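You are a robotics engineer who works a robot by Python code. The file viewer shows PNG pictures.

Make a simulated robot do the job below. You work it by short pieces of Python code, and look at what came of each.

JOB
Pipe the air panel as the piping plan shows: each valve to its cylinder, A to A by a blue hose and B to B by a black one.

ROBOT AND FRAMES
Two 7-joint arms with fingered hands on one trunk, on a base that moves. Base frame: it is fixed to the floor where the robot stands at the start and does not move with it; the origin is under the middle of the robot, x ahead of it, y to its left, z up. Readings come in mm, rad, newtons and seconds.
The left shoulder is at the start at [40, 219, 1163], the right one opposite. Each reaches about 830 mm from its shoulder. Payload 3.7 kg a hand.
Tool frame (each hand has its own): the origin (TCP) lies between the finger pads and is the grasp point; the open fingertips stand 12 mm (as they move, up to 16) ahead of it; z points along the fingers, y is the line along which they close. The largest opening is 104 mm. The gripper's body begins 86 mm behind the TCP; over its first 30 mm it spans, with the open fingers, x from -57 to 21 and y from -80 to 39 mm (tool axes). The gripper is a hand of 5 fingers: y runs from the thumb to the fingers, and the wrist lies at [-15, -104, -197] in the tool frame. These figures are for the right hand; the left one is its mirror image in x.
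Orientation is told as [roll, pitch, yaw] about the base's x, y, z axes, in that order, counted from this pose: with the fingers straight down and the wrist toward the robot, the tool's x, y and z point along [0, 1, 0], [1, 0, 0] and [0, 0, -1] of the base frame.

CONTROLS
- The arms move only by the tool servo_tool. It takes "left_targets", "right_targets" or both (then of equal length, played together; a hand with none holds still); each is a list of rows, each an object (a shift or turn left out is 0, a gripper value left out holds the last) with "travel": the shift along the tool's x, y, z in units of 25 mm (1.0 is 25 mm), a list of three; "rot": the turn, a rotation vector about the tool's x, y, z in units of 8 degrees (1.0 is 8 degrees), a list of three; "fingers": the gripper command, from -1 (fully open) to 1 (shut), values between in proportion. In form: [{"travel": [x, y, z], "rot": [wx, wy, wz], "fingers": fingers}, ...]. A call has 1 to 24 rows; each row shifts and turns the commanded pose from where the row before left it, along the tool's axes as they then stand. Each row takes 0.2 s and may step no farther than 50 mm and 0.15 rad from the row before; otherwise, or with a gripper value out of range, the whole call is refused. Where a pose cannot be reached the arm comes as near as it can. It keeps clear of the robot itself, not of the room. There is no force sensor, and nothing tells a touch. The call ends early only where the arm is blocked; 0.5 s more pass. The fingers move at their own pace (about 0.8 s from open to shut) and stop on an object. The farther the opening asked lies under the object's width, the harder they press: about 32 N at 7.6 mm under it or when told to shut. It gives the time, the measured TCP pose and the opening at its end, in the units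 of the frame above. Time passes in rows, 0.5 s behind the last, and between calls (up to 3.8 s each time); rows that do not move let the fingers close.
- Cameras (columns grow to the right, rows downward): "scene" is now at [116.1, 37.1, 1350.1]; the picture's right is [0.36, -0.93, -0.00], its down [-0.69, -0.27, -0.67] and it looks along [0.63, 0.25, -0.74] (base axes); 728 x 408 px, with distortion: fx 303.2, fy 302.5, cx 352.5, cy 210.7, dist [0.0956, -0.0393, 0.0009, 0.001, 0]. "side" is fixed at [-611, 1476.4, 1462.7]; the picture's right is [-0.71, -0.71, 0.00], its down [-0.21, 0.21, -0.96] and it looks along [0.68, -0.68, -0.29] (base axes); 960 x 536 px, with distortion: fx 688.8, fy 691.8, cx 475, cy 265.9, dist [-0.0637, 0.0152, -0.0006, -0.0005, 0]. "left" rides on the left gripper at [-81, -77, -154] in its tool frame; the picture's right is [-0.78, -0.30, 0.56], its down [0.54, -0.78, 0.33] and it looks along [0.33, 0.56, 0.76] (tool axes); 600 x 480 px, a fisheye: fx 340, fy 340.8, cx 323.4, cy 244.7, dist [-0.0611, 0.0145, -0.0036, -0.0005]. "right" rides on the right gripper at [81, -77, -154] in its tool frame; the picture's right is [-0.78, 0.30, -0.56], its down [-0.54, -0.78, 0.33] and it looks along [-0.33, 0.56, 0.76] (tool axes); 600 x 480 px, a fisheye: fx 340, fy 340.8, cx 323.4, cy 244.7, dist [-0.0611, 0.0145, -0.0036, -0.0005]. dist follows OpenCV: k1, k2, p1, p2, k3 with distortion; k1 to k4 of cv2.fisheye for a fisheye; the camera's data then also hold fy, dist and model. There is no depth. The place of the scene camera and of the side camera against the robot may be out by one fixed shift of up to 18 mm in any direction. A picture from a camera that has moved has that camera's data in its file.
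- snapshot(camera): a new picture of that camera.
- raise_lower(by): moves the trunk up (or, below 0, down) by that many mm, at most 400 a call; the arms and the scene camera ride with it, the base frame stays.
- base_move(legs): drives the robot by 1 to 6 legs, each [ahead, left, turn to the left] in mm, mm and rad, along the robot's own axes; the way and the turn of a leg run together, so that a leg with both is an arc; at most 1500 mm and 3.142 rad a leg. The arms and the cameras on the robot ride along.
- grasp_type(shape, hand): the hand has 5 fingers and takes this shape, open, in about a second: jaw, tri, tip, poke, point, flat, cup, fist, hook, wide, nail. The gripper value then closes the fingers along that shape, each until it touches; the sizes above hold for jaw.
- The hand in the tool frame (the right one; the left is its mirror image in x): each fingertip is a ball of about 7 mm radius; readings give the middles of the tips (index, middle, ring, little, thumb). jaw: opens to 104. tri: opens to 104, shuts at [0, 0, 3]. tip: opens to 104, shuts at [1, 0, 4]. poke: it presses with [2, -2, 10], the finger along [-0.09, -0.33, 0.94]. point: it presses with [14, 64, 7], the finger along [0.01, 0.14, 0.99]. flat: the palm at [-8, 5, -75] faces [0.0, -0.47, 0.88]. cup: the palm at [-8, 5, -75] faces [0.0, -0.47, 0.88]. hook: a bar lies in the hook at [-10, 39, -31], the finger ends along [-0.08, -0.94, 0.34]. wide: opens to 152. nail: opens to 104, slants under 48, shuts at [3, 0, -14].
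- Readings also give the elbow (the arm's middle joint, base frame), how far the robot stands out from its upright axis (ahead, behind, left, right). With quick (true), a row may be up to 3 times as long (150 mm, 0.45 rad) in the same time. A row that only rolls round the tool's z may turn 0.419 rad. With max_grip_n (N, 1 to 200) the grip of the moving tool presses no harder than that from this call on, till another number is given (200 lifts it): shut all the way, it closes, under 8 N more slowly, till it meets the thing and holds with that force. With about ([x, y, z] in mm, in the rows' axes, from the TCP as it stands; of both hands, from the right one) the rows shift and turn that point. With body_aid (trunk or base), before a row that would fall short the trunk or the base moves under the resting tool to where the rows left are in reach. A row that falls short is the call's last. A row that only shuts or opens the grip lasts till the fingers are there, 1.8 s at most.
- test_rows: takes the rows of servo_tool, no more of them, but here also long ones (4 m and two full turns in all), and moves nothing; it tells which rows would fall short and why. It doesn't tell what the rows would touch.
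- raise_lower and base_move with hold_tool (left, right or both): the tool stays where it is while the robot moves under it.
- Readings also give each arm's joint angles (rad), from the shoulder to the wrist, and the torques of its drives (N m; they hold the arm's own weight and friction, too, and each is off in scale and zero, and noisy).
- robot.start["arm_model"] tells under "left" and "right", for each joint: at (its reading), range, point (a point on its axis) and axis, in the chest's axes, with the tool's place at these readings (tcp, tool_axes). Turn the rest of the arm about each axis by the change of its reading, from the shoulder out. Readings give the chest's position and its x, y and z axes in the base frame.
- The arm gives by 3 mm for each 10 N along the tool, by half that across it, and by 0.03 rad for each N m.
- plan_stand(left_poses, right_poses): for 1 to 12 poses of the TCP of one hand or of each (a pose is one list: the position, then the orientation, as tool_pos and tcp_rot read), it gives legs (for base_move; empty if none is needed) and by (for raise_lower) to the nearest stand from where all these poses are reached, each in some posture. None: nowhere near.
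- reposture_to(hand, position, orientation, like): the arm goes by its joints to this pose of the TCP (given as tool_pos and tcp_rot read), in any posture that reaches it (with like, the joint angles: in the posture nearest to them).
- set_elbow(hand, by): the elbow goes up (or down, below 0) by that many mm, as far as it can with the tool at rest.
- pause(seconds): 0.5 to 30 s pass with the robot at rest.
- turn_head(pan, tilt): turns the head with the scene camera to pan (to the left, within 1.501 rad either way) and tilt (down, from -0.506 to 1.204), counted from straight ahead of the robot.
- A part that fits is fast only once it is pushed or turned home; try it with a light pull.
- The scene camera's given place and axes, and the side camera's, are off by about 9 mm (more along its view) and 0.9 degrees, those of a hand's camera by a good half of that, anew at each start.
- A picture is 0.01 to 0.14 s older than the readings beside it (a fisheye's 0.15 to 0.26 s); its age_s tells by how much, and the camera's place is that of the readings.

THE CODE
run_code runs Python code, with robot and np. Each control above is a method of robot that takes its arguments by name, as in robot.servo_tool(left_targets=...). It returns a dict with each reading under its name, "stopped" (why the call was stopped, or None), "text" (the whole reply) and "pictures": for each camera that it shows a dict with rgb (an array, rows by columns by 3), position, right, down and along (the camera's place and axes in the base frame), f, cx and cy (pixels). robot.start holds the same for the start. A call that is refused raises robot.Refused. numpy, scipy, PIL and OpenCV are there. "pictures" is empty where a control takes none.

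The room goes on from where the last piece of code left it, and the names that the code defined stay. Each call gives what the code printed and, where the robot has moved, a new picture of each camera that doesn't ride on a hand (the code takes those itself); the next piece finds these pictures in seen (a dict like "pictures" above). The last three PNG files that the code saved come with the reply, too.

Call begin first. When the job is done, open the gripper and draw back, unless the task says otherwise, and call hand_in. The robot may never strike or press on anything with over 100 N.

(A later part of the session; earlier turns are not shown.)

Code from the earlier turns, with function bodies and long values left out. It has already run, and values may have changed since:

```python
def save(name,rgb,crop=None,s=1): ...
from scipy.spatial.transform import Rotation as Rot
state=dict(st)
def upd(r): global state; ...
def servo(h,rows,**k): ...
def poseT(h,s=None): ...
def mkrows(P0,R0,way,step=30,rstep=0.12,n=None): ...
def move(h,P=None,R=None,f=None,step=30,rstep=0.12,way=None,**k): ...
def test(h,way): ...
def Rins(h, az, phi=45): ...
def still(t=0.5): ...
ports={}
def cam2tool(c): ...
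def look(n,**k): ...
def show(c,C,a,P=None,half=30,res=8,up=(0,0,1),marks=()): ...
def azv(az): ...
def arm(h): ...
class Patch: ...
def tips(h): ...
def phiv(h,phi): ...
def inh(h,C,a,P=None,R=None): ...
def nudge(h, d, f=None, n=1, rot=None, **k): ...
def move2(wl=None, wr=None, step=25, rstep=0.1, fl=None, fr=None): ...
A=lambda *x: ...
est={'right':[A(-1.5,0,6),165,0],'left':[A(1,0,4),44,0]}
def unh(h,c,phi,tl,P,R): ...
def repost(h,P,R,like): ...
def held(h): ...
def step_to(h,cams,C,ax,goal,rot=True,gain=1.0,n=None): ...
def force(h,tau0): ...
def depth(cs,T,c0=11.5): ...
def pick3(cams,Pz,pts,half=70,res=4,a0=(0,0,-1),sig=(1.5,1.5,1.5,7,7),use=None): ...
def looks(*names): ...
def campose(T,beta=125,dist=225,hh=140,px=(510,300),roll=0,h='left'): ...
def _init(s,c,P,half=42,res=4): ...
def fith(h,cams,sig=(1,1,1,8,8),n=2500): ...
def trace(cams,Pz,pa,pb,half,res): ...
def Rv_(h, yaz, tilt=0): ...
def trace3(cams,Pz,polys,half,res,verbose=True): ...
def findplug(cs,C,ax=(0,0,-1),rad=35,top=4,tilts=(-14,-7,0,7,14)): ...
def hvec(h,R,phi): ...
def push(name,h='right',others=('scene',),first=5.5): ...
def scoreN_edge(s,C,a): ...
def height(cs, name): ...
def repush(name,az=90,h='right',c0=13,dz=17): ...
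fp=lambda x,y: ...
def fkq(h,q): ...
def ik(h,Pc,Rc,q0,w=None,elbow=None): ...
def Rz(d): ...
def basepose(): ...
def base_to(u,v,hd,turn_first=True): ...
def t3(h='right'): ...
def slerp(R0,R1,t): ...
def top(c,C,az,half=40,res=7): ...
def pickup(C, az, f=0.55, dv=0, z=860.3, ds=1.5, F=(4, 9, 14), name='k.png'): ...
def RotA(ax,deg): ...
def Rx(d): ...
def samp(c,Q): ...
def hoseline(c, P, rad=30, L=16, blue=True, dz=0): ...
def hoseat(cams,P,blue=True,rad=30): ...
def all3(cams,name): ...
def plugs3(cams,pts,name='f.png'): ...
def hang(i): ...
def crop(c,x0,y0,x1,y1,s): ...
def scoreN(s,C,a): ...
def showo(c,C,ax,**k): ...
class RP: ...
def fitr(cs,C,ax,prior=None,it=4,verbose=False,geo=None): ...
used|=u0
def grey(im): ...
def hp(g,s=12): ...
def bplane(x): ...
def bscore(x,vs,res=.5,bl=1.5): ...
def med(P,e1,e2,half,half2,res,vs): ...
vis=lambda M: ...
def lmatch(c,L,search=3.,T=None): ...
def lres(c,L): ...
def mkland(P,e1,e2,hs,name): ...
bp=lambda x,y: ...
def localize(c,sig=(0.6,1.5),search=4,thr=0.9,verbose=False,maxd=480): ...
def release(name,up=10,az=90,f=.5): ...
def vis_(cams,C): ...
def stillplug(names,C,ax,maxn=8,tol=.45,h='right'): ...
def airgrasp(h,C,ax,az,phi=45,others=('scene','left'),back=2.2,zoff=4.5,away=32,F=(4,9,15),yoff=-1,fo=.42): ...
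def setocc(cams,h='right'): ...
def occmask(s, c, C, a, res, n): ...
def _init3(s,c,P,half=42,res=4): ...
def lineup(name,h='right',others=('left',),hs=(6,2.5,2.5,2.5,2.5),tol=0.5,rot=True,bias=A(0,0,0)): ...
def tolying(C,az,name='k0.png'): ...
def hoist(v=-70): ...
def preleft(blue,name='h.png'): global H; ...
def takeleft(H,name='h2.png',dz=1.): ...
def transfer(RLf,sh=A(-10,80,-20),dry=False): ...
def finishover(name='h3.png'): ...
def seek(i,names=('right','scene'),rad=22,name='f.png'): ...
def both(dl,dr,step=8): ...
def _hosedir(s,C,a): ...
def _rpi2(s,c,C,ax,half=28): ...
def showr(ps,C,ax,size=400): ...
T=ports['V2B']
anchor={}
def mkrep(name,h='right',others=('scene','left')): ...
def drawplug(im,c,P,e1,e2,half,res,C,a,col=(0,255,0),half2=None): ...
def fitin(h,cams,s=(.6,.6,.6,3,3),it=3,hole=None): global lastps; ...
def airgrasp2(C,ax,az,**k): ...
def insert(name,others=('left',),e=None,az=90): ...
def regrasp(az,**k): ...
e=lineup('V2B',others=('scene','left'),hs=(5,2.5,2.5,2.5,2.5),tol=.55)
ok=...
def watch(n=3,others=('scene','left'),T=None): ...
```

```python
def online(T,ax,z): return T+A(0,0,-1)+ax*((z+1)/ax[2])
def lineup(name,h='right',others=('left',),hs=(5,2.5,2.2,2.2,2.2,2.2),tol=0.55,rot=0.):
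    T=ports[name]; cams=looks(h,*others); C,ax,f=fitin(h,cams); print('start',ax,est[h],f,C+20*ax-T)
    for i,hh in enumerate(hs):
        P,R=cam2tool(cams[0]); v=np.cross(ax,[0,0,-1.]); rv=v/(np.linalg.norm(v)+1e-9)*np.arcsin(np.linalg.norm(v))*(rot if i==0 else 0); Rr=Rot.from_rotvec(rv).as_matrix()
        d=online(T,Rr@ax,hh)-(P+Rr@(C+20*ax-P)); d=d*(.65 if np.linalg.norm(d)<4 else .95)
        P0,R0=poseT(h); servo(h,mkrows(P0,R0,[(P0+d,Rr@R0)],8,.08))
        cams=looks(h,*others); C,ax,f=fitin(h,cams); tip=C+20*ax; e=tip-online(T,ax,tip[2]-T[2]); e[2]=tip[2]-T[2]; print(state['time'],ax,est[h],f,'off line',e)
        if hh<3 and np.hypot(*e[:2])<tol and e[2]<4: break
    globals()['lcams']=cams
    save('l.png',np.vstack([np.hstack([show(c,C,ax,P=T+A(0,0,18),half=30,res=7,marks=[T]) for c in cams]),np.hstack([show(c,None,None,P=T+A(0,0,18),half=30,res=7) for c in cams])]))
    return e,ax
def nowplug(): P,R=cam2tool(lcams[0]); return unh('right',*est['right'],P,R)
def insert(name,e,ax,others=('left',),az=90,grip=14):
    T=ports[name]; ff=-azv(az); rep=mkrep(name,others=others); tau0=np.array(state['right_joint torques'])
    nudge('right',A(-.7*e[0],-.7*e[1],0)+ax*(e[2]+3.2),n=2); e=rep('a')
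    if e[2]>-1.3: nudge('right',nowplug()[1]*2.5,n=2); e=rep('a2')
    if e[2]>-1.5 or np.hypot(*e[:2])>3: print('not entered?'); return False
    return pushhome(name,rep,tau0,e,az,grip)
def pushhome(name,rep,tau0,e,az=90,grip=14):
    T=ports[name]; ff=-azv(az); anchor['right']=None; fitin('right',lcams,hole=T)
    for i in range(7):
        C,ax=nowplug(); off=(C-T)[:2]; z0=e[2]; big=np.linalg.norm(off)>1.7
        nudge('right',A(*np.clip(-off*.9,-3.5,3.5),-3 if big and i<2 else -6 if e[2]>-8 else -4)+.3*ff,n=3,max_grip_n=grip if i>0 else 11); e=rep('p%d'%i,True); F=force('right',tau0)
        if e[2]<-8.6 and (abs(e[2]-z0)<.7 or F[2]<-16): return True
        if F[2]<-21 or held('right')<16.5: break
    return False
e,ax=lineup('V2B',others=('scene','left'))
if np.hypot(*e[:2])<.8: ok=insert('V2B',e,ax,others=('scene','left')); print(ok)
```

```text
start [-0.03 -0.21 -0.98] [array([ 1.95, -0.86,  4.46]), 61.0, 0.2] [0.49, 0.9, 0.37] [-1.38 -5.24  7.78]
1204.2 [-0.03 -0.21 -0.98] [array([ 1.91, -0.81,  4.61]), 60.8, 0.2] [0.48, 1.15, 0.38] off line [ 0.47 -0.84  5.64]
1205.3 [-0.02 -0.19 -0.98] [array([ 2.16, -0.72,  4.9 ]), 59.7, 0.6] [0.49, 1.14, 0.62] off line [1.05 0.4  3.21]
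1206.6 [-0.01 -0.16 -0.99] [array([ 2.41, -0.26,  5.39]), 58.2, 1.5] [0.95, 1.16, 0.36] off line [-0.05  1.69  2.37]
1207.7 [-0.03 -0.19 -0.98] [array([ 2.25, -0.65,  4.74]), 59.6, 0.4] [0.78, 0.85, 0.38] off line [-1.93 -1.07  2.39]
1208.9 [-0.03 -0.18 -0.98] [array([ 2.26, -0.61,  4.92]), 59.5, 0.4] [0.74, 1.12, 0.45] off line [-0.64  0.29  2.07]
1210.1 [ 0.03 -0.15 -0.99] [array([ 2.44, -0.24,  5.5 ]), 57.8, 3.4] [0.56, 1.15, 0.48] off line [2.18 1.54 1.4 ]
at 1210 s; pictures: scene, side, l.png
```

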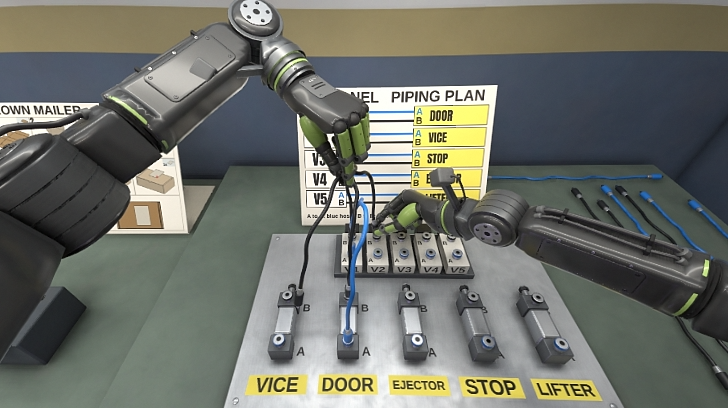

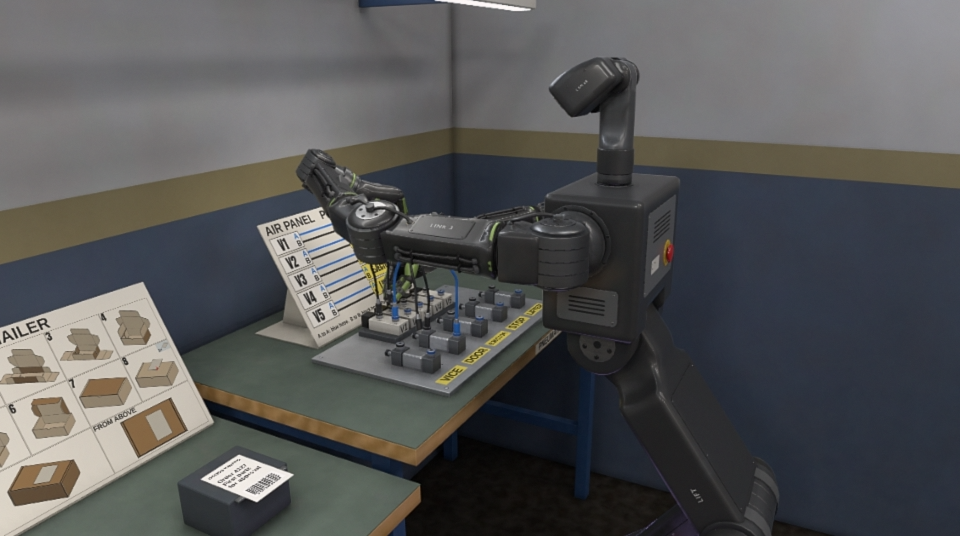

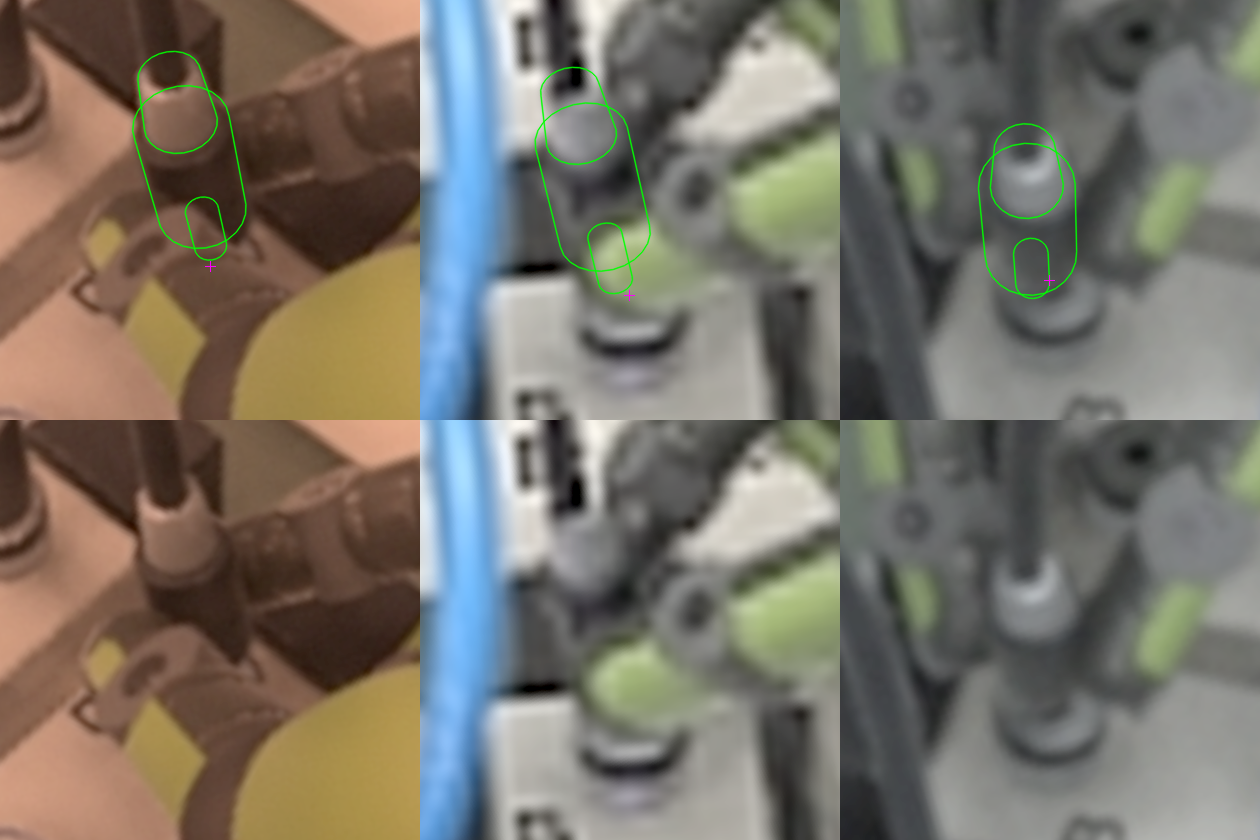

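```python
pinch={}
def setref(h='right',others=('scene','left'),n=2):
    Q=[]
    for i in range(n):
        cams=looks(h,*others); C,ax,f=fitin(h,cams); P,R=cam2tool(cams[0]); F=np.array(state[h+'_fingertips']); m=P+R@((F[0]+F[4])/2)
        if i==0: sp=float((m-C)@ax)
        Q.append((C+sp*ax-P)@R); print('ref',state['time'],ax,est[h],f,Q[-1],round(sp,1))
    pinch[h]=(np.mean(Q,0),sp); globals()['lcams']=cams; save('r.png',showr(lastps,C,ax,380)); return C,ax
def track(h='right',settle=True):
    if settle: still(.5)
    c=look(h); P,R=cam2tool(c); C0,a0=unh(h,*est[h],P,R); setocc([c],h); q,sp=pinch[h]
    C,ax,f,ps=fitr([c],C0,a0,prior=lambda C,a:np.r_[((C+sp*a-P)@R-q)/.04,np.degrees(a-a0)/5],it=2); est[h]=list(inh(h,C,ax,P,R)); globals()['lcams']=[c]; return C,ax,f,c
def lineup(name,hs=(2.5,2.2,2.2,2.2,2.2,2.2),tol=0.5,rot=0.,h='right'):
    T=ports[name]; C,ax,f,c=track(h,False); print('start',ax,est[h],f,C+20*ax-T)
    for i,hh in enumerate(hs):
        P,R=cam2tool(c); v=np.cross(ax,[0,0,-1.]); rv=v/(np.linalg.norm(v)+1e-9)*np.arcsin(np.linalg.norm(v))*(rot if i==0 else 0); Rr=Rot.from_rotvec(rv).as_matrix()
        d=online(T,Rr@ax,hh)-(P+Rr@(C+20*ax-P)); d=d*(.6 if np.linalg.norm(d)<4 else .9)
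        P0,R0=poseT(h); servo(h,mkrows(P0,R0,[(P0+d,Rr@R0)],8,.08))
        C,ax,f,c=track(h); tip=C+20*ax; e=tip-online(T,ax,tip[2]-T[2]); e[2]=tip[2]-T[2]; print(state['time'],ax,est[h][1:],f,'off line',e)
        if hh<3 and np.hypot(*e[:2])<tol and e[2]<4: break
    save('l.png',np.hstack([show(c,C,ax,P=T+A(0,0,18),half=30,res=7,marks=[T]),show(c,None,None,P=T+A(0,0,18),half=30,res=7)])); return e,ax
est['right']=[A(1.95,-.85,4.5),60.8,.2]
nudge('right',A(-1,-2,8),n=2); setref()
e,ax=lineup('V2B')
if np.hypot(*e[:2])<.8: ok=insert('V2B',e,ax,others=('scene','left')); print(ok)
```

```text
ref 1211.5 [-0.01 -0.17 -0.99] [array([ 2.12, -0.82,  4.85]), 58.6, 1.5] [0.63, 0.8, 0.39] [ 1.39 -0.8   5.29] 0.9
ref 1216.8 [-0.01 -0.14 -0.99] [array([ 2.26, -0.17,  4.69]), 56.7, 1.6] [0.61, 0.98, 0.38] [ 1.55 -0.15  5.16] 0.9
start [-0.05 -0.13 -0.99] [array([ 2.21, -0.42,  4.75]), 56.6, -0.9] [0.54] [-1.99 -0.62  9.78]
1224.3 [-0.04 -0.13 -0.99] [56.3, -0.6] [0.56] off line [0.15 0.01 2.58]
a by hand [ 0.4  -0.56 -2.11] seen [ 0.53  0.1  -1.61] ax [-0.05 -0.11 -0.99] [array([ 2.81, -0.25,  4.66]), 55.5, -0.7] F [-0.49 -0.3  -2.02] [  1.3  10.8   4.8   1.  -11.7   3.7]
p0 by hand [-0.1  -0.56 -2.94] seen [-0.18  0.16 -2.6 ] ax [-0.07 -0.05 -1.  ] [array([ 2.63, -0.29,  3.99]), 52.0, -2.1] F [-1.69 -2.09 -3.65] [  1.3  10.8   4.8   2.3 -11.6   4. ]
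p1 by hand [-1.17 -1.26 -5.89] seen [-0.05  0.11 -4.46] ax [-0.01 -0.02 -1.  ] [array([ 4.27, -0.44,  3.6 ]), 50.3, 1.4] F [ 2.2  -0.31 -8.62] [  3.8   9.7   5.    2.3 -11.6   4. ]
p2 by hand [ 0.17 -0.2  -6.35] seen [-0.13 -0.05 -5.49] ax [-0.02 -0.03 -1.  ] [array([ 5.2 , -0.42,  3.39]), 51.1, 0.4] F [  0.08  -0.01 -12.27] [  3.8   9.7   5.    4.2 -12.1   4.3]
p3 by hand [ -0.08  -0.65 -10.43] seen [-0.35  0.22 -9.66] ax [-0.03  0.01 -1.  ] [array([ 5.95, -0.45,  3.07]), 49.3, -0.3] F [ -0.12  -2.01 -13.19] [  3.8   9.7   5.    3.8 -11.4   3. ]
p4 by hand [ -0.42  -0.36 -11.94] seen [-0.19  0.25 -9.73] ax [-0.02  0.01 -1.  ] [array([ 8.07, -0.45,  2.15]), 49.4, 0.2] F [  0.71  -1.25 -16.68] [  3.8   9.7   5.    4.9 -11.1   4.5]
True
at 1233 s; pictures: scene, side, r.png, l.png, p.png
```

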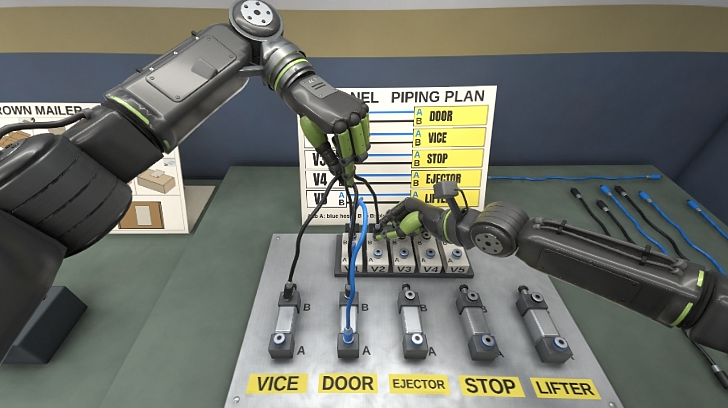

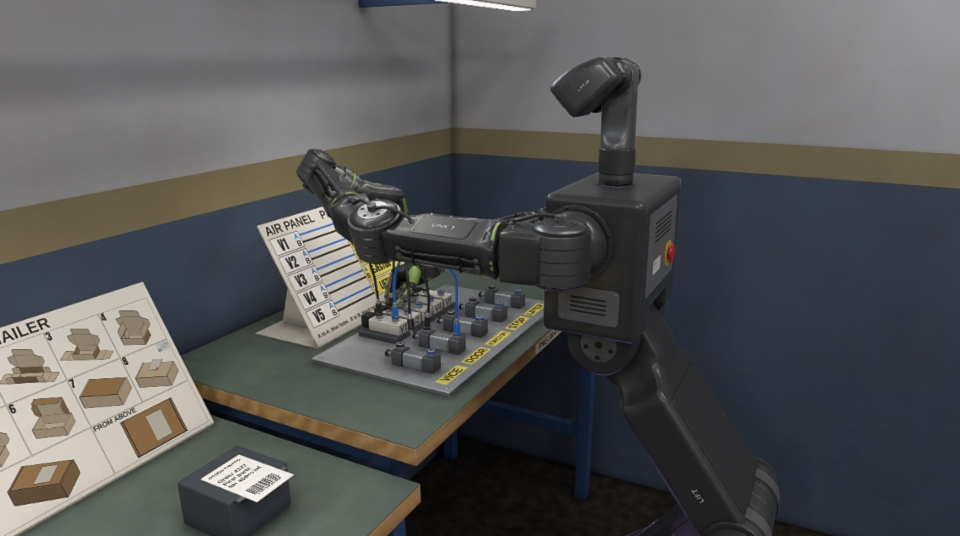

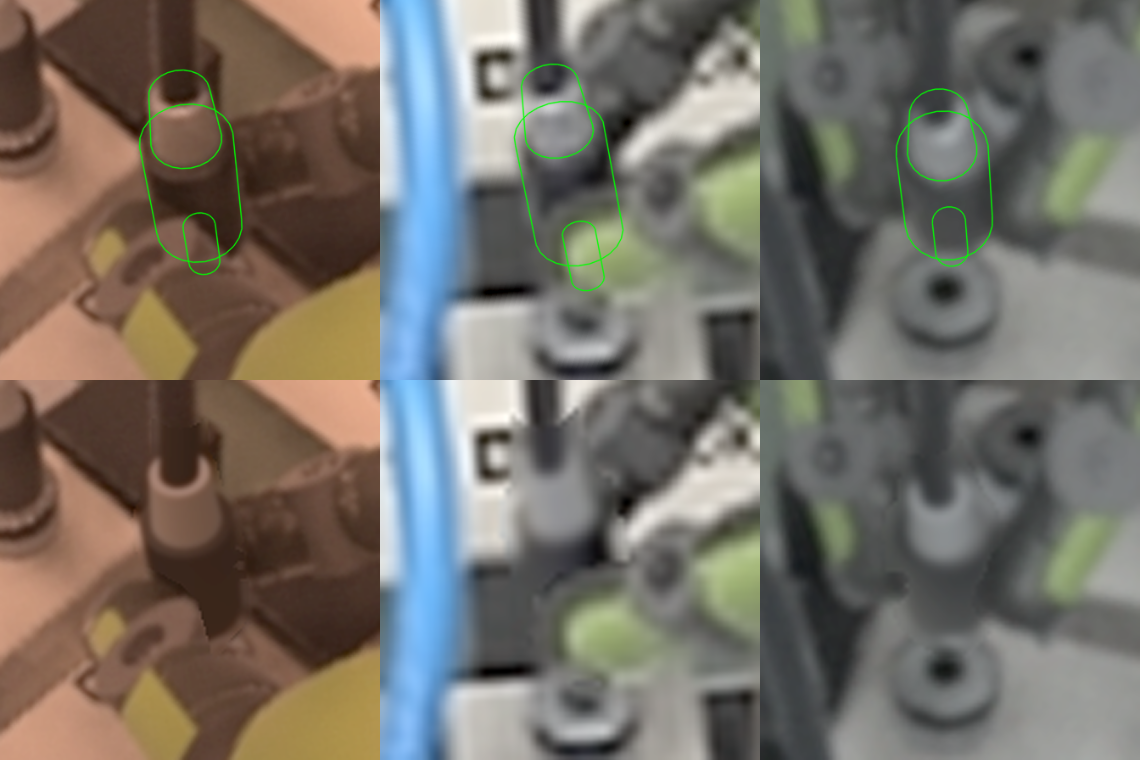

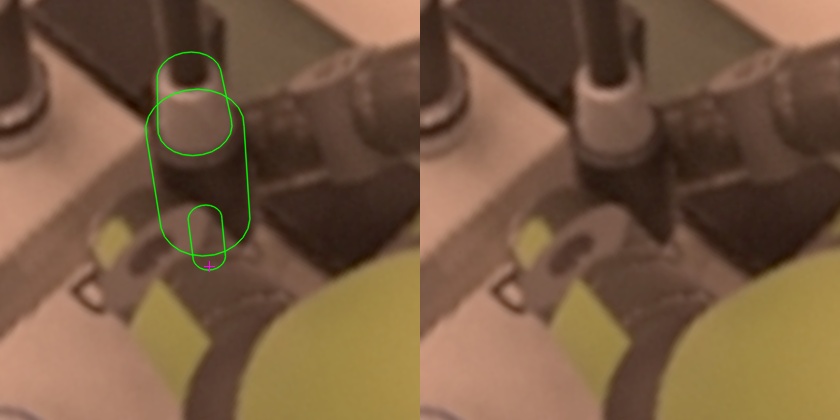

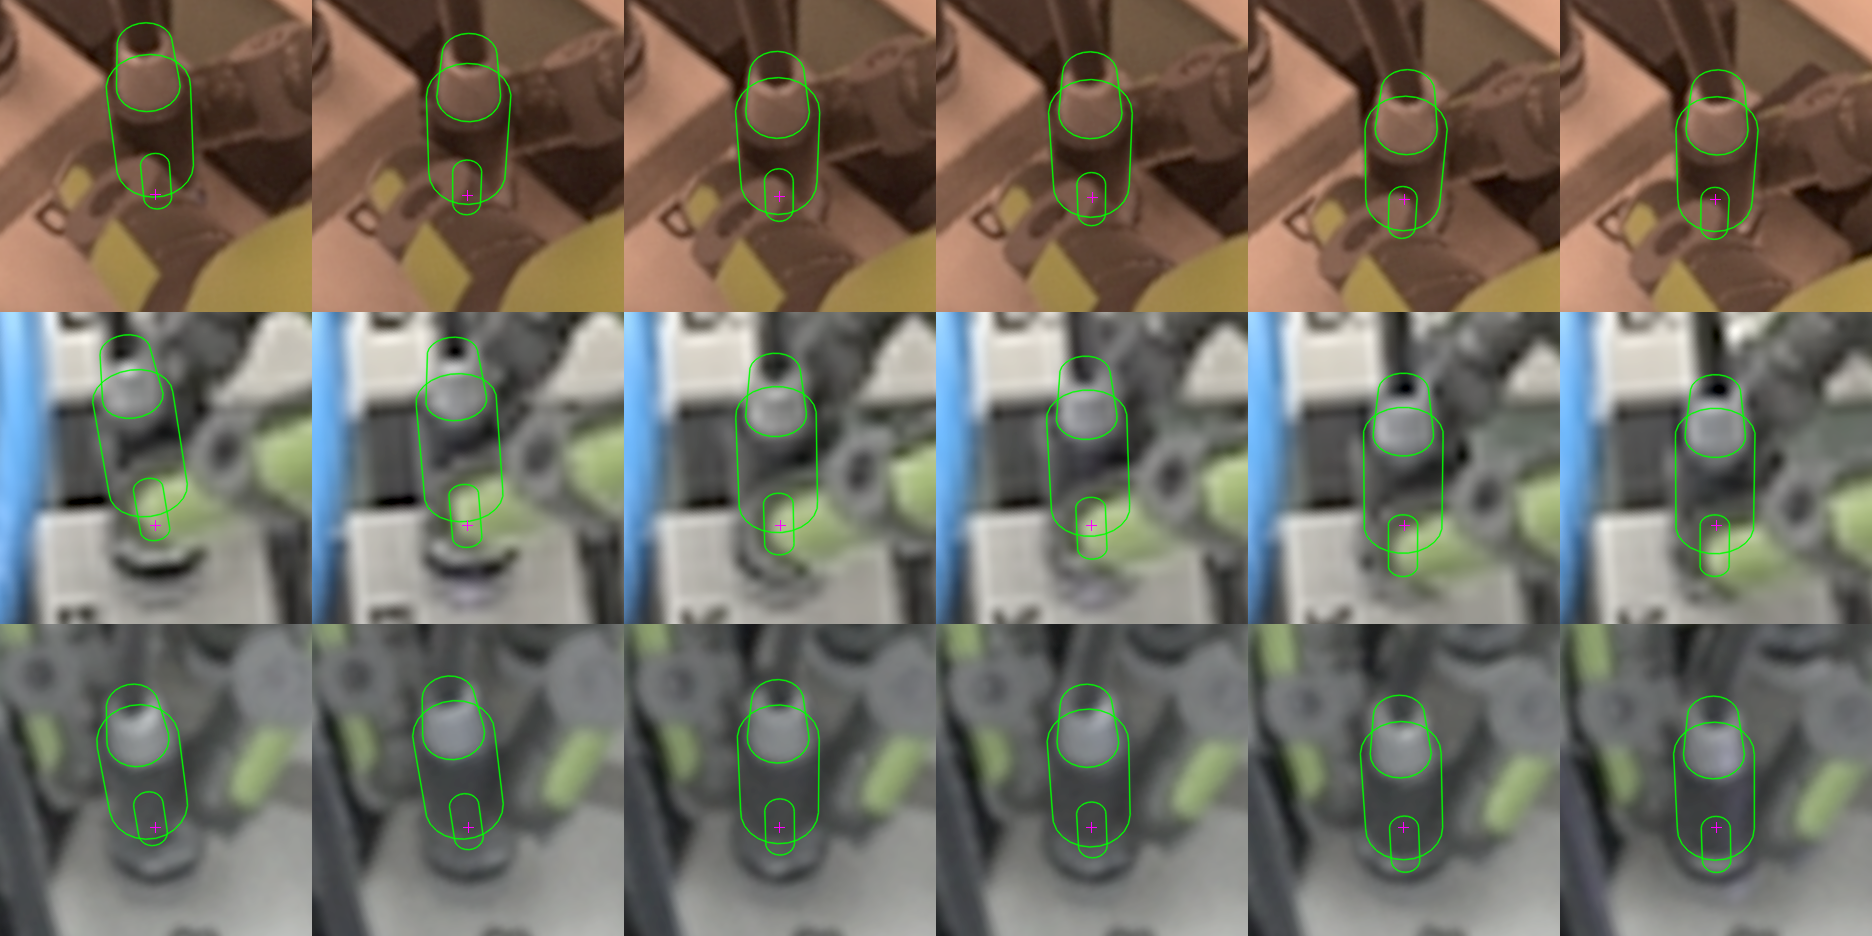

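```python
def release(name,up=7,az=90,f=.5,names=('right','scene','left'),back=45):
    nudge('right',A(0,0,up),n=2); servo('right',[{'fingers':f},{},{}],max_grip_n=4); used.add(name); anchor['right']=None
    nudge('right',-back*azv(az)+A(0,0,28),n=4)
    cams=looks(*names); T=ports[name]; setocc(cams); vis=vis_(cams,T)
    C,ax,f,ps=fitr(vis,T+A(0,0,10.6),A(0,0,-1)); print(name,'seated',C-T,ax,f); seat[name]=(C-T,ax)
    save('s.png',np.hstack([show(c,C,ax,half=30,res=7) for c in vis])); return cams
seat={}
cams=release('V2B'); all3(cams,'e_f.png'); print(poseT('left')[0],hang(0))
Rv=Rins('right',20,45); G=ports['VICEB']+A(-15,0,45)
wr=[(A(690,230,1020),Rins('right',90,45)),(A(480,260,1040),Rins('right',75,45)),(A(440,400,1030),Rins('right',40,45)),(G-70*azv(20)+A(0,0,40),Rv),(G,Rv),(ports['VICEB']+A(0,0,10),Rv)]
print(test('right',wr))
```

```text
V2B seated [-0.01  0.02 10.24] [-0.01 -0.   -1.  ] [0.45, 1.12, 0.65]
[ 663.74  394.48 1105.3 ] (array([587.3 , 491.34, 944.7 ]), array([-0.23,  0.25, -0.94]))
right hand would fall short: row 3, 4, 5, 6, 7, 8 (row 3: joint 4 at its end (1 is at the shoulder); short by 81.0 mm and 0.105 rad; the last pose is in reach with the trunk moved by -100.0 mm; with body_aid the robot looks for a place from which the rows are in reach)
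right fingertips at the last pose, as now bent (base frame): [[446.0, 636.0, 910.0], [398.0, 631.0, 940.0], [382.0, 623.0, 934.0], [371.0, 617.0, 931.0], [421.0, 669.0, 911.0]]
at 1238 s; pictures: scene, side, s.png, e_f.png
```

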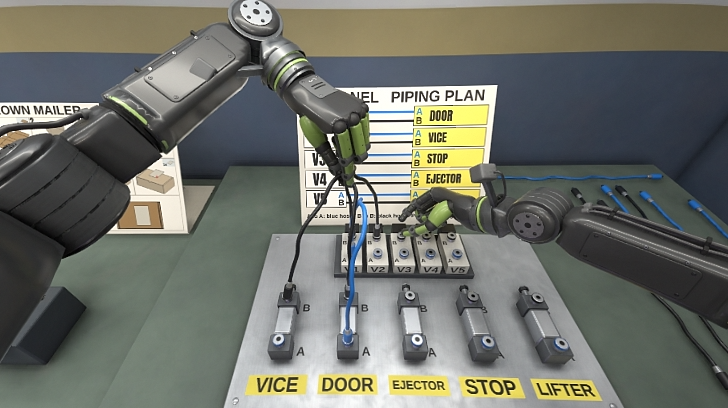

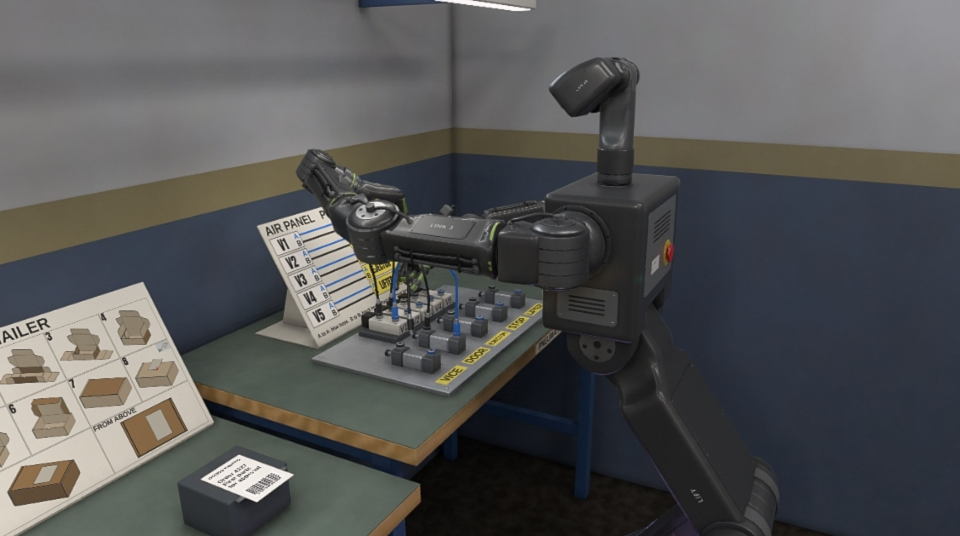

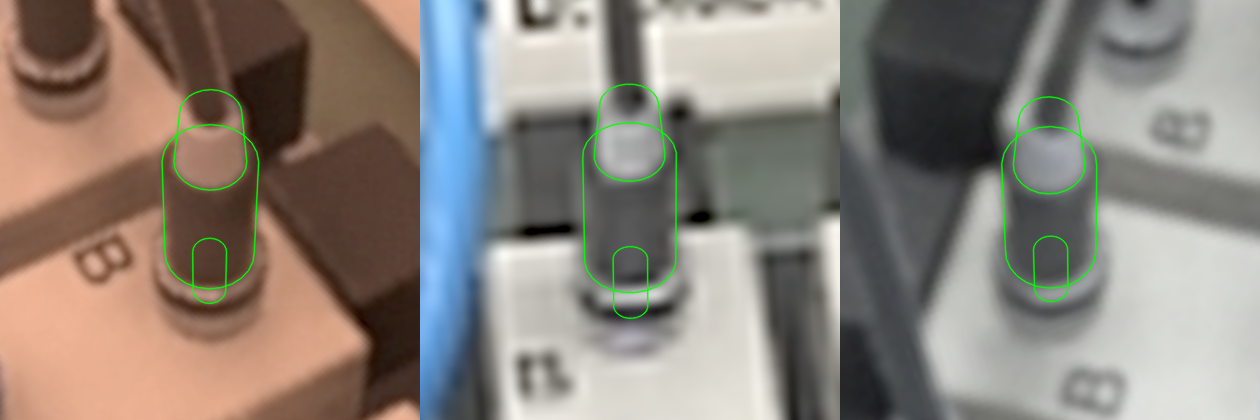

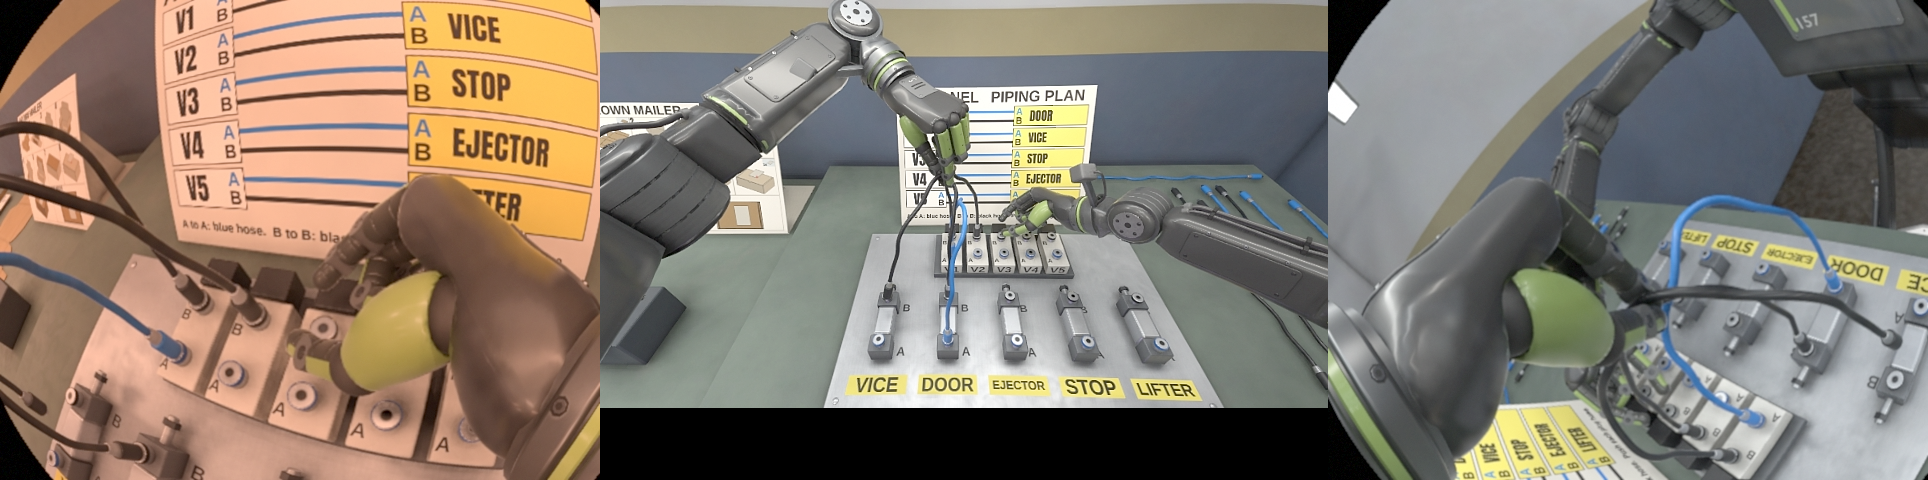

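```python
print(robot.start['arm_model']['right']['range']); print({k:v for k,v in state.items() if 'trunk' in k or 'chest' in k})
cands={'A':[(A(690,230,1020),Rins('right',90,45)),(A(540,290,960),Rins('right',90,45)),(A(470,340,930),Rins('right',90,35)),(A(460,450,930),Rins('right',80,35)),(A(490,490,960),Rins('right',45,40)),(G-70*azv(20)+A(0,0,40),Rv),(G,Rv)]}
for k,w in cands.items():
    for P,R in w: print(P,np.linalg.norm(P+R@A(-15,-104,-197)-A(216,184,1168)),P+R@A(-15,-104,-197))
    print(test('right',w))
```

```text
[[-1.15192, 2.96706], [-0.40143, 2.56563], [-2.56563, 2.56563], [0.03491, 2.51327], [-2.86234, 2.86234], [-2.00713, 2.00713], [-3.00197, 3.00197]]
{'trunk travel left (down, up)': [-412.0, 60.0], 'chest position': [52.6, 436.0, 1174.2], 'chest axes': [[0.9564, 0.2922, -0.0032], [-0.2922, 0.9564, 0.0012], [0.0034, -0.0002, 1.0]]}
[ 690.  230. 1020.] 384.79778172912575 [ 586.     80.09 1148.69]
[540. 290. 960.] 237.94395182302057 [ 436.    140.09 1088.69]
[470. 340. 930.] 175.2366303240448 [ 366.    214.72 1082.77]
[460. 450. 930.] 217.80875968266471 [ 335.83  344.68 1082.77]
[490. 490. 960.] 307.36408922419184 [ 318.8   465.87 1101.27]
[523.41 473.16 988.04] 363.9004457341459 [ 346.97  519.62 1116.73]
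[589.19 497.1  948.04] 419.9118305108882 [ 412.75  543.56 1076.73]
right hand would fall short: row 4, 5, 6, 7, 8, 9, 10 (row 4: joint 4 at its end (1 is at the shoulder); short by 75.0 mm and 0.14 rad; the last pose is in reach with the trunk moved by -50.0 mm; with body_aid the robot looks for a place from which the rows are in reach)
right fingertips at the last pose, as now bent (base frame): [[432.0, 632.0, 945.0], [383.0, 626.0, 975.0], [368.0, 618.0, 969.0], [357.0, 612.0, 966.0], [406.0, 665.0, 946.0]]
at 1238 s; pictures: scene, side
```

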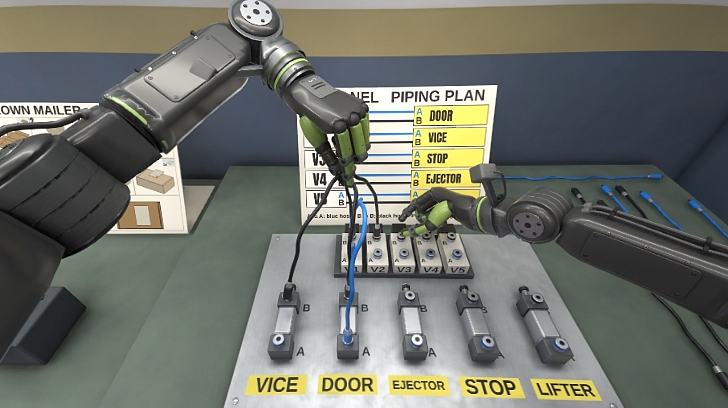

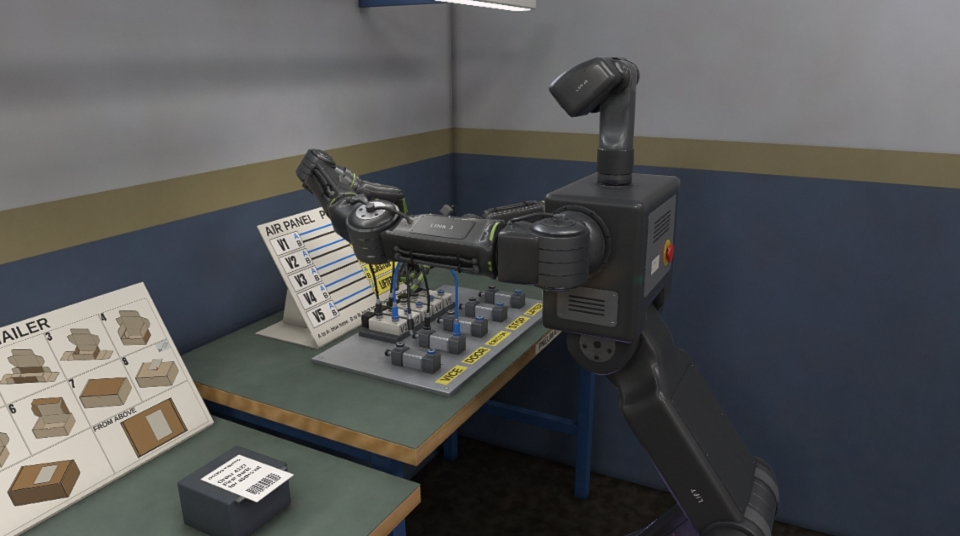

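```python
move('right',A(690,230,1020),Rins('right',90,45)); P0=poseT('left')[0]
upd(robot.raise_lower(by=45,hold_tool='both')); print(poseT('left')[0]-P0)
r=upd(robot.base_move(legs=[[-20,-100,0]],hold_tool='both')); print(r['stopped'],poseT('left')[0]-P0,basepose()); arm('left'); arm('right')
Rv=Rins('right',25,45)
wr=[(A(540,290,960),Rins('right',90,45)),(A(475,340,935),Rins('right',90,35)),(A(465,450,935),Rins('right',80,35)),(A(500,490,965),Rins('right',45,40)),(G-55*azv(25)+A(0,0,25),Rv),(G,Rv),(ports['VICEB']+A(0,0,10),Rv)]
print(test('right',wr))
```

```text
miss right [ 2.68 -0.83  2.6 ] 0.3
[-0.31 -0.32 -0.6 ]
None [-0.38  3.88  0.6 ] (array([ 156.93,  304.32, 1217.5 ]), np.float64(0.11578778794578595))
left q [ 1.5   0.31 -1.17  0.73  2.27 -1.94 -1.57] elbow [ 499.03  604.1  1206.3 ] tcp [ 663.6   398.49 1105.6 ] w 0.0
right q [ 1.23  0.88 -1.35  1.88  1.05 -0.65  1.39] elbow [ 400.89 -146.82 1147.7 ] tcp [ 687.47  233.72 1018.5 ] w 24.9
right hand would fall short: row 7, 8, 9 (row 7: joint 6, 7 at its end (1 is at the shoulder); short by 41.0 mm and 0.384 rad; no clear posture reaches the last pose from here; it does with the base 0.0 mm ahead and 100.0 to the left; it does with the tool turned by [0.14, 0.122, 0.192] rad about the base axes; with body_aid the robot looks for a place from which the rows are in reach)
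right fingertips at the last pose, as now bent (base frame): [[449.0, 639.0, 910.0], [400.0, 630.0, 939.0], [386.0, 620.0, 933.0], [375.0, 613.0, 931.0], [420.0, 670.0, 910.0]]
at 1244 s; pictures: scene, side
```

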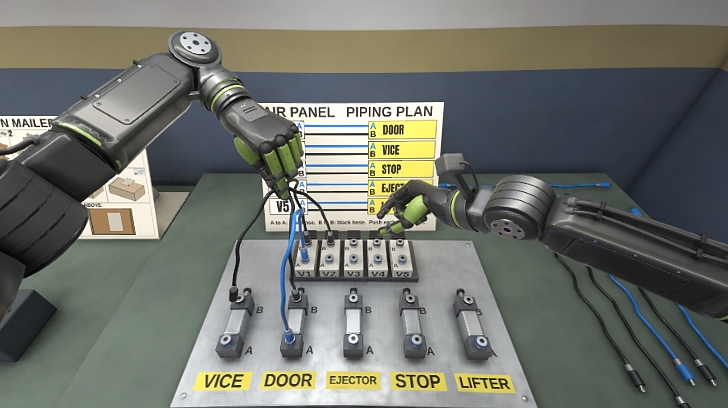

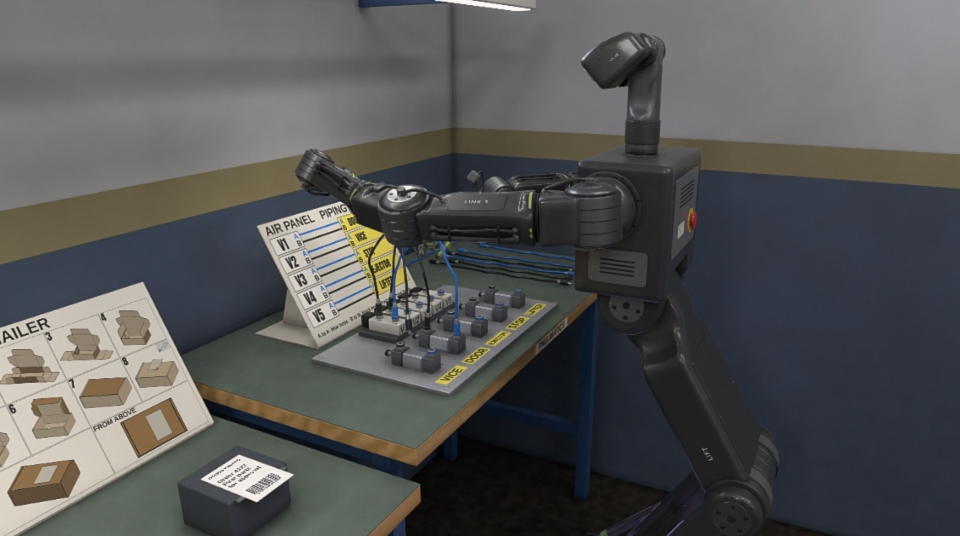

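```python
def ikT(h,P,R,chest,hd=0,q0=None,elbow=None):
    Rc=Rz(hd); q0=np.array(state[h+'_joint angles']) if q0 is None else np.array(q0)
    q,e,el,cost=ik(h,Rc.T@(P-chest),Rc.T@R,q0); return q,round(e,1),Rc@el+chest
PL,RL=poseT('left')
for ch,hd in ((A(157,400,1217),0),(A(170,460,1217),0),(A(180,520,1217),0),(A(170,420,1217),-12),(A(175,480,1217),-12),(A(170,460,1170),0)):
    print(ch,hd,'left',ikT('left',PL,RL,ch,hd))
    for az in (20,35):
        print('    right az',az,ikT('right',ports['VICEB']+A(0,0,15),Rins('right',az,45),ch,hd,q0=[.9,.1,-1,2,.3,-1.6,2]))
```

```text
[ 157.  400. 1217.] 0 left (array([ 1.51,  0.09, -1.14,  0.6 ,  2.2 , -1.86, -1.53]), np.float64(0.0), array([ 511.96,  629.65, 1207.62]))
    right az 20 (array([ 0.32, -0.34, -1.01,  1.55, -0.9 , -1.79,  2.23]), np.float64(0.0), array([297.36, 302.39, 942.79]))
    right az 35 (array([ 0.3 , -0.2 , -1.01,  1.74, -0.76, -1.64,  2.05]), np.float64(0.0), array([295.19, 260.35, 926.96]))
[ 170.  460. 1217.] 0 left (array([ 1.5 , -0.02, -1.11,  0.59,  2.17, -1.78, -1.47]), np.float64(0.0), array([ 524.22,  654.9 , 1205.98]))
    right az 20 (array([ 0.16, -0.25, -0.91,  1.79, -0.99, -1.72,  2.08]), np.float64(0.0), array([268.24, 332.8 , 919.67]))
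    right az 35 (array([ 0.18, -0.08, -0.93,  1.95, -0.76, -1.61,  1.94]), np.float64(0.0), array([276.88, 280.88, 910.1 ]))
[ 180.  520. 1217.] 0 left (array([ 1.53, -0.19, -1.07,  0.43,  2.11, -1.75, -1.49]), np.float64(0.0), array([ 525.55,  660.35, 1215.36]))
    right az 20 (array([ 0.04, -0.15, -0.81,  2.  , -0.99, -1.65,  1.96]), np.float64(0.0), array([244.45, 362.11, 907.02]))
    right az 35 (array([ 0.2 ,  0.14, -0.93,  2.13, -0.63, -1.66,  1.99]), np.float64(0.0), array([292.4 , 271.3 , 910.06]))
[ 170.  420. 1217.] -12 left (array([ 1.39,  0.48, -1.07,  1.11,  2.24, -1.67, -1.29]), np.float64(0.0), array([ 559.3 ,  695.89, 1176.07]))
    right az 20 (array([ 0.31, -0.38, -1.15,  1.52, -0.84, -1.75,  2.21]), np.float64(0.0), array([283.08, 309.1 , 946.31]))
    right az 35 (array([ 0.32, -0.23, -1.15,  1.7 , -0.67, -1.6 ,  2.04]), np.float64(0.0), array([283.08, 264.66, 931.99]))
[ 175.  480. 1217.] -12 left (array([ 1.4 ,  0.34, -1.05,  1.04,  2.17, -1.63, -1.25]), np.float64(0.0), array([ 571.18,  709.34, 1175.21]))
    right az 20 (array([ 0.2 , -0.26, -1.04,  1.74, -0.89, -1.68,  2.07]), np.float64(0.0), array([256.79, 339.14, 924.23]))
    right az 35 (array([ 0.31, -0.07, -1.1 ,  1.89, -0.6 , -1.6 ,  1.99]), np.float64(0.0), array([278.2 , 273.68, 920.67]))
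[ 170.  460. 1170.] 0 left (array([ 1.59, -0.05, -1.08,  0.52,  2.19, -1.84, -1.43]), np.float64(0.0), array([ 523.06,  644.76, 1187.96]))
    right az 20 (array([ 0.21, -0.3 , -0.91,  1.87, -1.01, -1.81,  1.95]), np.float64(0.0), array([282.96, 349.14, 881.7 ]))
    right az 35 (array([ 0.21, -0.16, -0.89,  2.03, -0.78, -1.7 ,  1.8 ]), np.float64(0.0), array([285.99, 305.83, 869.67]))
at 1244 s; pictures: none, as the robot has not moved
```

```python
for ch,hd in ((A(157,304,1217),0),(A(157,400,1217),0),(A(130,380,1217),-12)):
    print(ch,hd,'left',ikT('left',PL,RL,ch,hd))
    for az in (45,52):
        for P in (ports['VICEB']+A(0,0,15),G-45*azv(az)):
            print('    right az',az,ikT('right',P,Rins('right',az,45),ch,hd,q0=[.9,.1,-1,2,.3,-1.6,2]))
Rv=Rins('right',48,45)
wr=[(A(540,290,960),Rins('right',90,45)),(A(465,340,940),Rins('right',90,40)),(A(465,440,945),Rins('right',90,40)),(A(520,470,960),Rins('right',65,42)),(G-35*azv(48)+A(0,0,10),Rv),(G,Rv),(ports['VICEB']+A(0,0,10),Rv)]
print(test('right',wr))
```

```text
[ 157.  304. 1217.] 0 left (array([ 1.52,  0.31, -1.22,  0.71,  2.3 , -1.93, -1.59]), np.float64(0.0), array([ 502.  ,  602.33, 1208.74]))
    right az 45 (array([ 0.53, -0.29, -1.2 ,  1.49, -0.52, -1.61,  2.2 ]), np.float64(0.0), array([352.22, 192.77, 963.87]))
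    right az 45 (array([ 0.31, -0.28, -1.14,  1.77, -0.72, -1.69,  1.98]), np.float64(0.0), array([295.07, 189.65, 935.12]))
    right az 52 (array([ 0.54, -0.22, -1.2 ,  1.56, -0.44, -1.53,  2.13]), np.float64(0.0), array([359.3 , 171.72, 960.26]))
    right az 52 (array([ 0.36, -0.19, -1.14,  1.84, -0.58, -1.63,  1.93]), np.float64(0.0), array([311.95, 163.14, 932.98]))
[ 157.  400. 1217.] 0 left (array([ 1.51,  0.09, -1.14,  0.6 ,  2.2 , -1.86, -1.53]), np.float64(0.0), array([ 511.96,  629.65, 1207.62]))
    right az 45 (array([ 0.4 , -0.05, -1.08,  1.83, -0.53, -1.6 ,  2.04]), np.float64(0.0), array([326.96, 213.6 , 930.59]))
    right az 45 (array([ 0.24, -0.04, -1.04,  2.09, -0.65, -1.69,  1.87]), np.float64(0.0), array([280.34, 209.79, 912.99]))
    right az 52 (array([ 0.42,  0.02, -1.08,  1.88, -0.42, -1.52,  1.99]), np.float64(0.0), array([333.92, 190.55, 932.13]))
    right az 52 (array([ 0.33,  0.08, -1.06,  2.14, -0.47, -1.65,  1.88]), np.float64(0.0), array([307.18, 172.5 , 920.48]))
[ 130.  380. 1217.] -12 left (array([ 1.46,  0.46, -1.13,  0.85,  2.26, -1.81, -1.46]), np.float64(0.0), array([ 522.96,  648.21, 1195.5 ]))
    right az 45 (array([ 0.58, -0.22, -1.25,  1.55, -0.38, -1.49,  2.12]), np.float64(0.0), array([309.09, 207.24, 966.3 ]))
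    right az 45 (array([ 0.43, -0.17, -1.18,  1.84, -0.48, -1.61,  1.95]), np.float64(0.0), array([268.68, 197.86, 939.09]))
    right az 52 (array([ 0.61, -0.15, -1.25,  1.6 , -0.28, -1.4 ,  2.05]), np.float64(0.0), array([314.76, 185.09, 967.17]))
    right az 52 (array([ 0.48, -0.09, -1.17,  1.88, -0.35, -1.53,  1.9 ]), np.float64(0.0), array([279.05, 170.31, 942.13]))
every row is in reach
right fingertips at the last pose, as now bent (base frame): [[453.0, 647.0, 910.0], [412.0, 619.0, 939.0], [402.0, 605.0, 934.0], [395.0, 594.0, 931.0], [414.0, 664.0, 910.0]]
at 1244 s; pictures: scene, side
```

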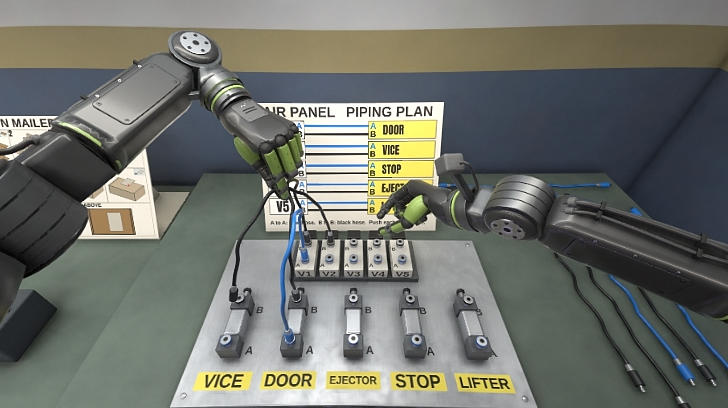

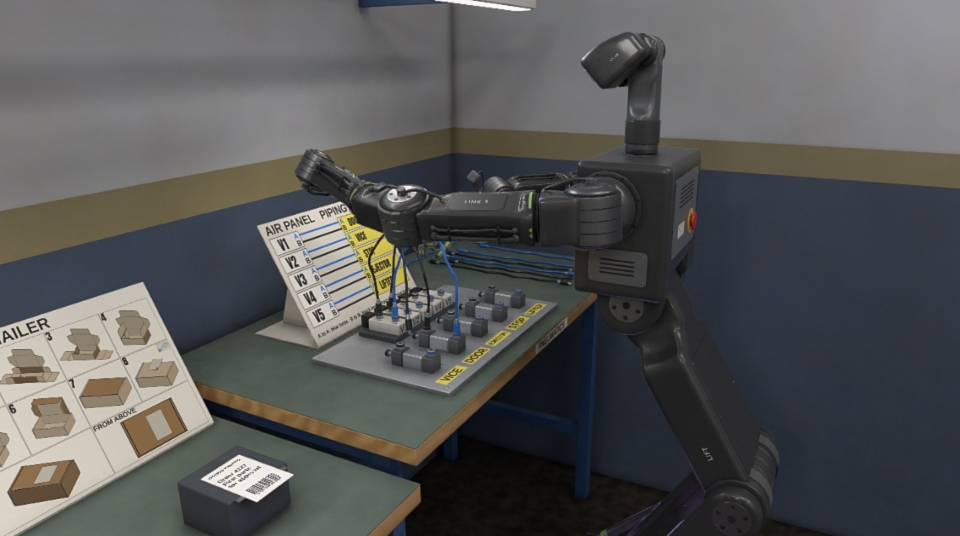

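```python
nudge('left',A(-6,14,3),n=3)
wr=[(A(540,280,965),Rins('right',90,45)),(A(462,330,940),Rins('right',90,40)),(A(460,450,945),Rins('right',90,40))]
move('right',way=wr[:2],step=20,rstep=.08); arm('right'); move('right',way=wr[2:],step=15); arm('right')
w2=[(A(490,495,960),Rins('right',65,42)),(A(540,500,975),Rins('right',48,45))]; print(test('right',w2))
cams=looks('right','scene','left'); all3(cams,'e_f.png')
```

```text
miss right [-1.8   4.27  0.  ] 0.3
right q [ 0.73  0.69 -1.42  2.49  0.11 -1.26  1.93] elbow [ 366.59 -100.99 1030.9 ] tcp [463.8  325.73 940.  ] w 24.9
right q [ 0.75  0.21 -1.47  2.24  0.04 -1.49  1.94] elbow [408.29  37.78 990.5 ] tcp [458.99 448.19 944.7 ] w 24.9
every row is in reach
right fingertips at the last pose, as now bent (base frame): [[389.0, 632.0, 973.0], [349.0, 604.0, 1003.0], [339.0, 590.0, 997.0], [332.0, 580.0, 994.0], [351.0, 649.0, 974.0]]
at 1252 s; pictures: scene, side, e_f.png
```

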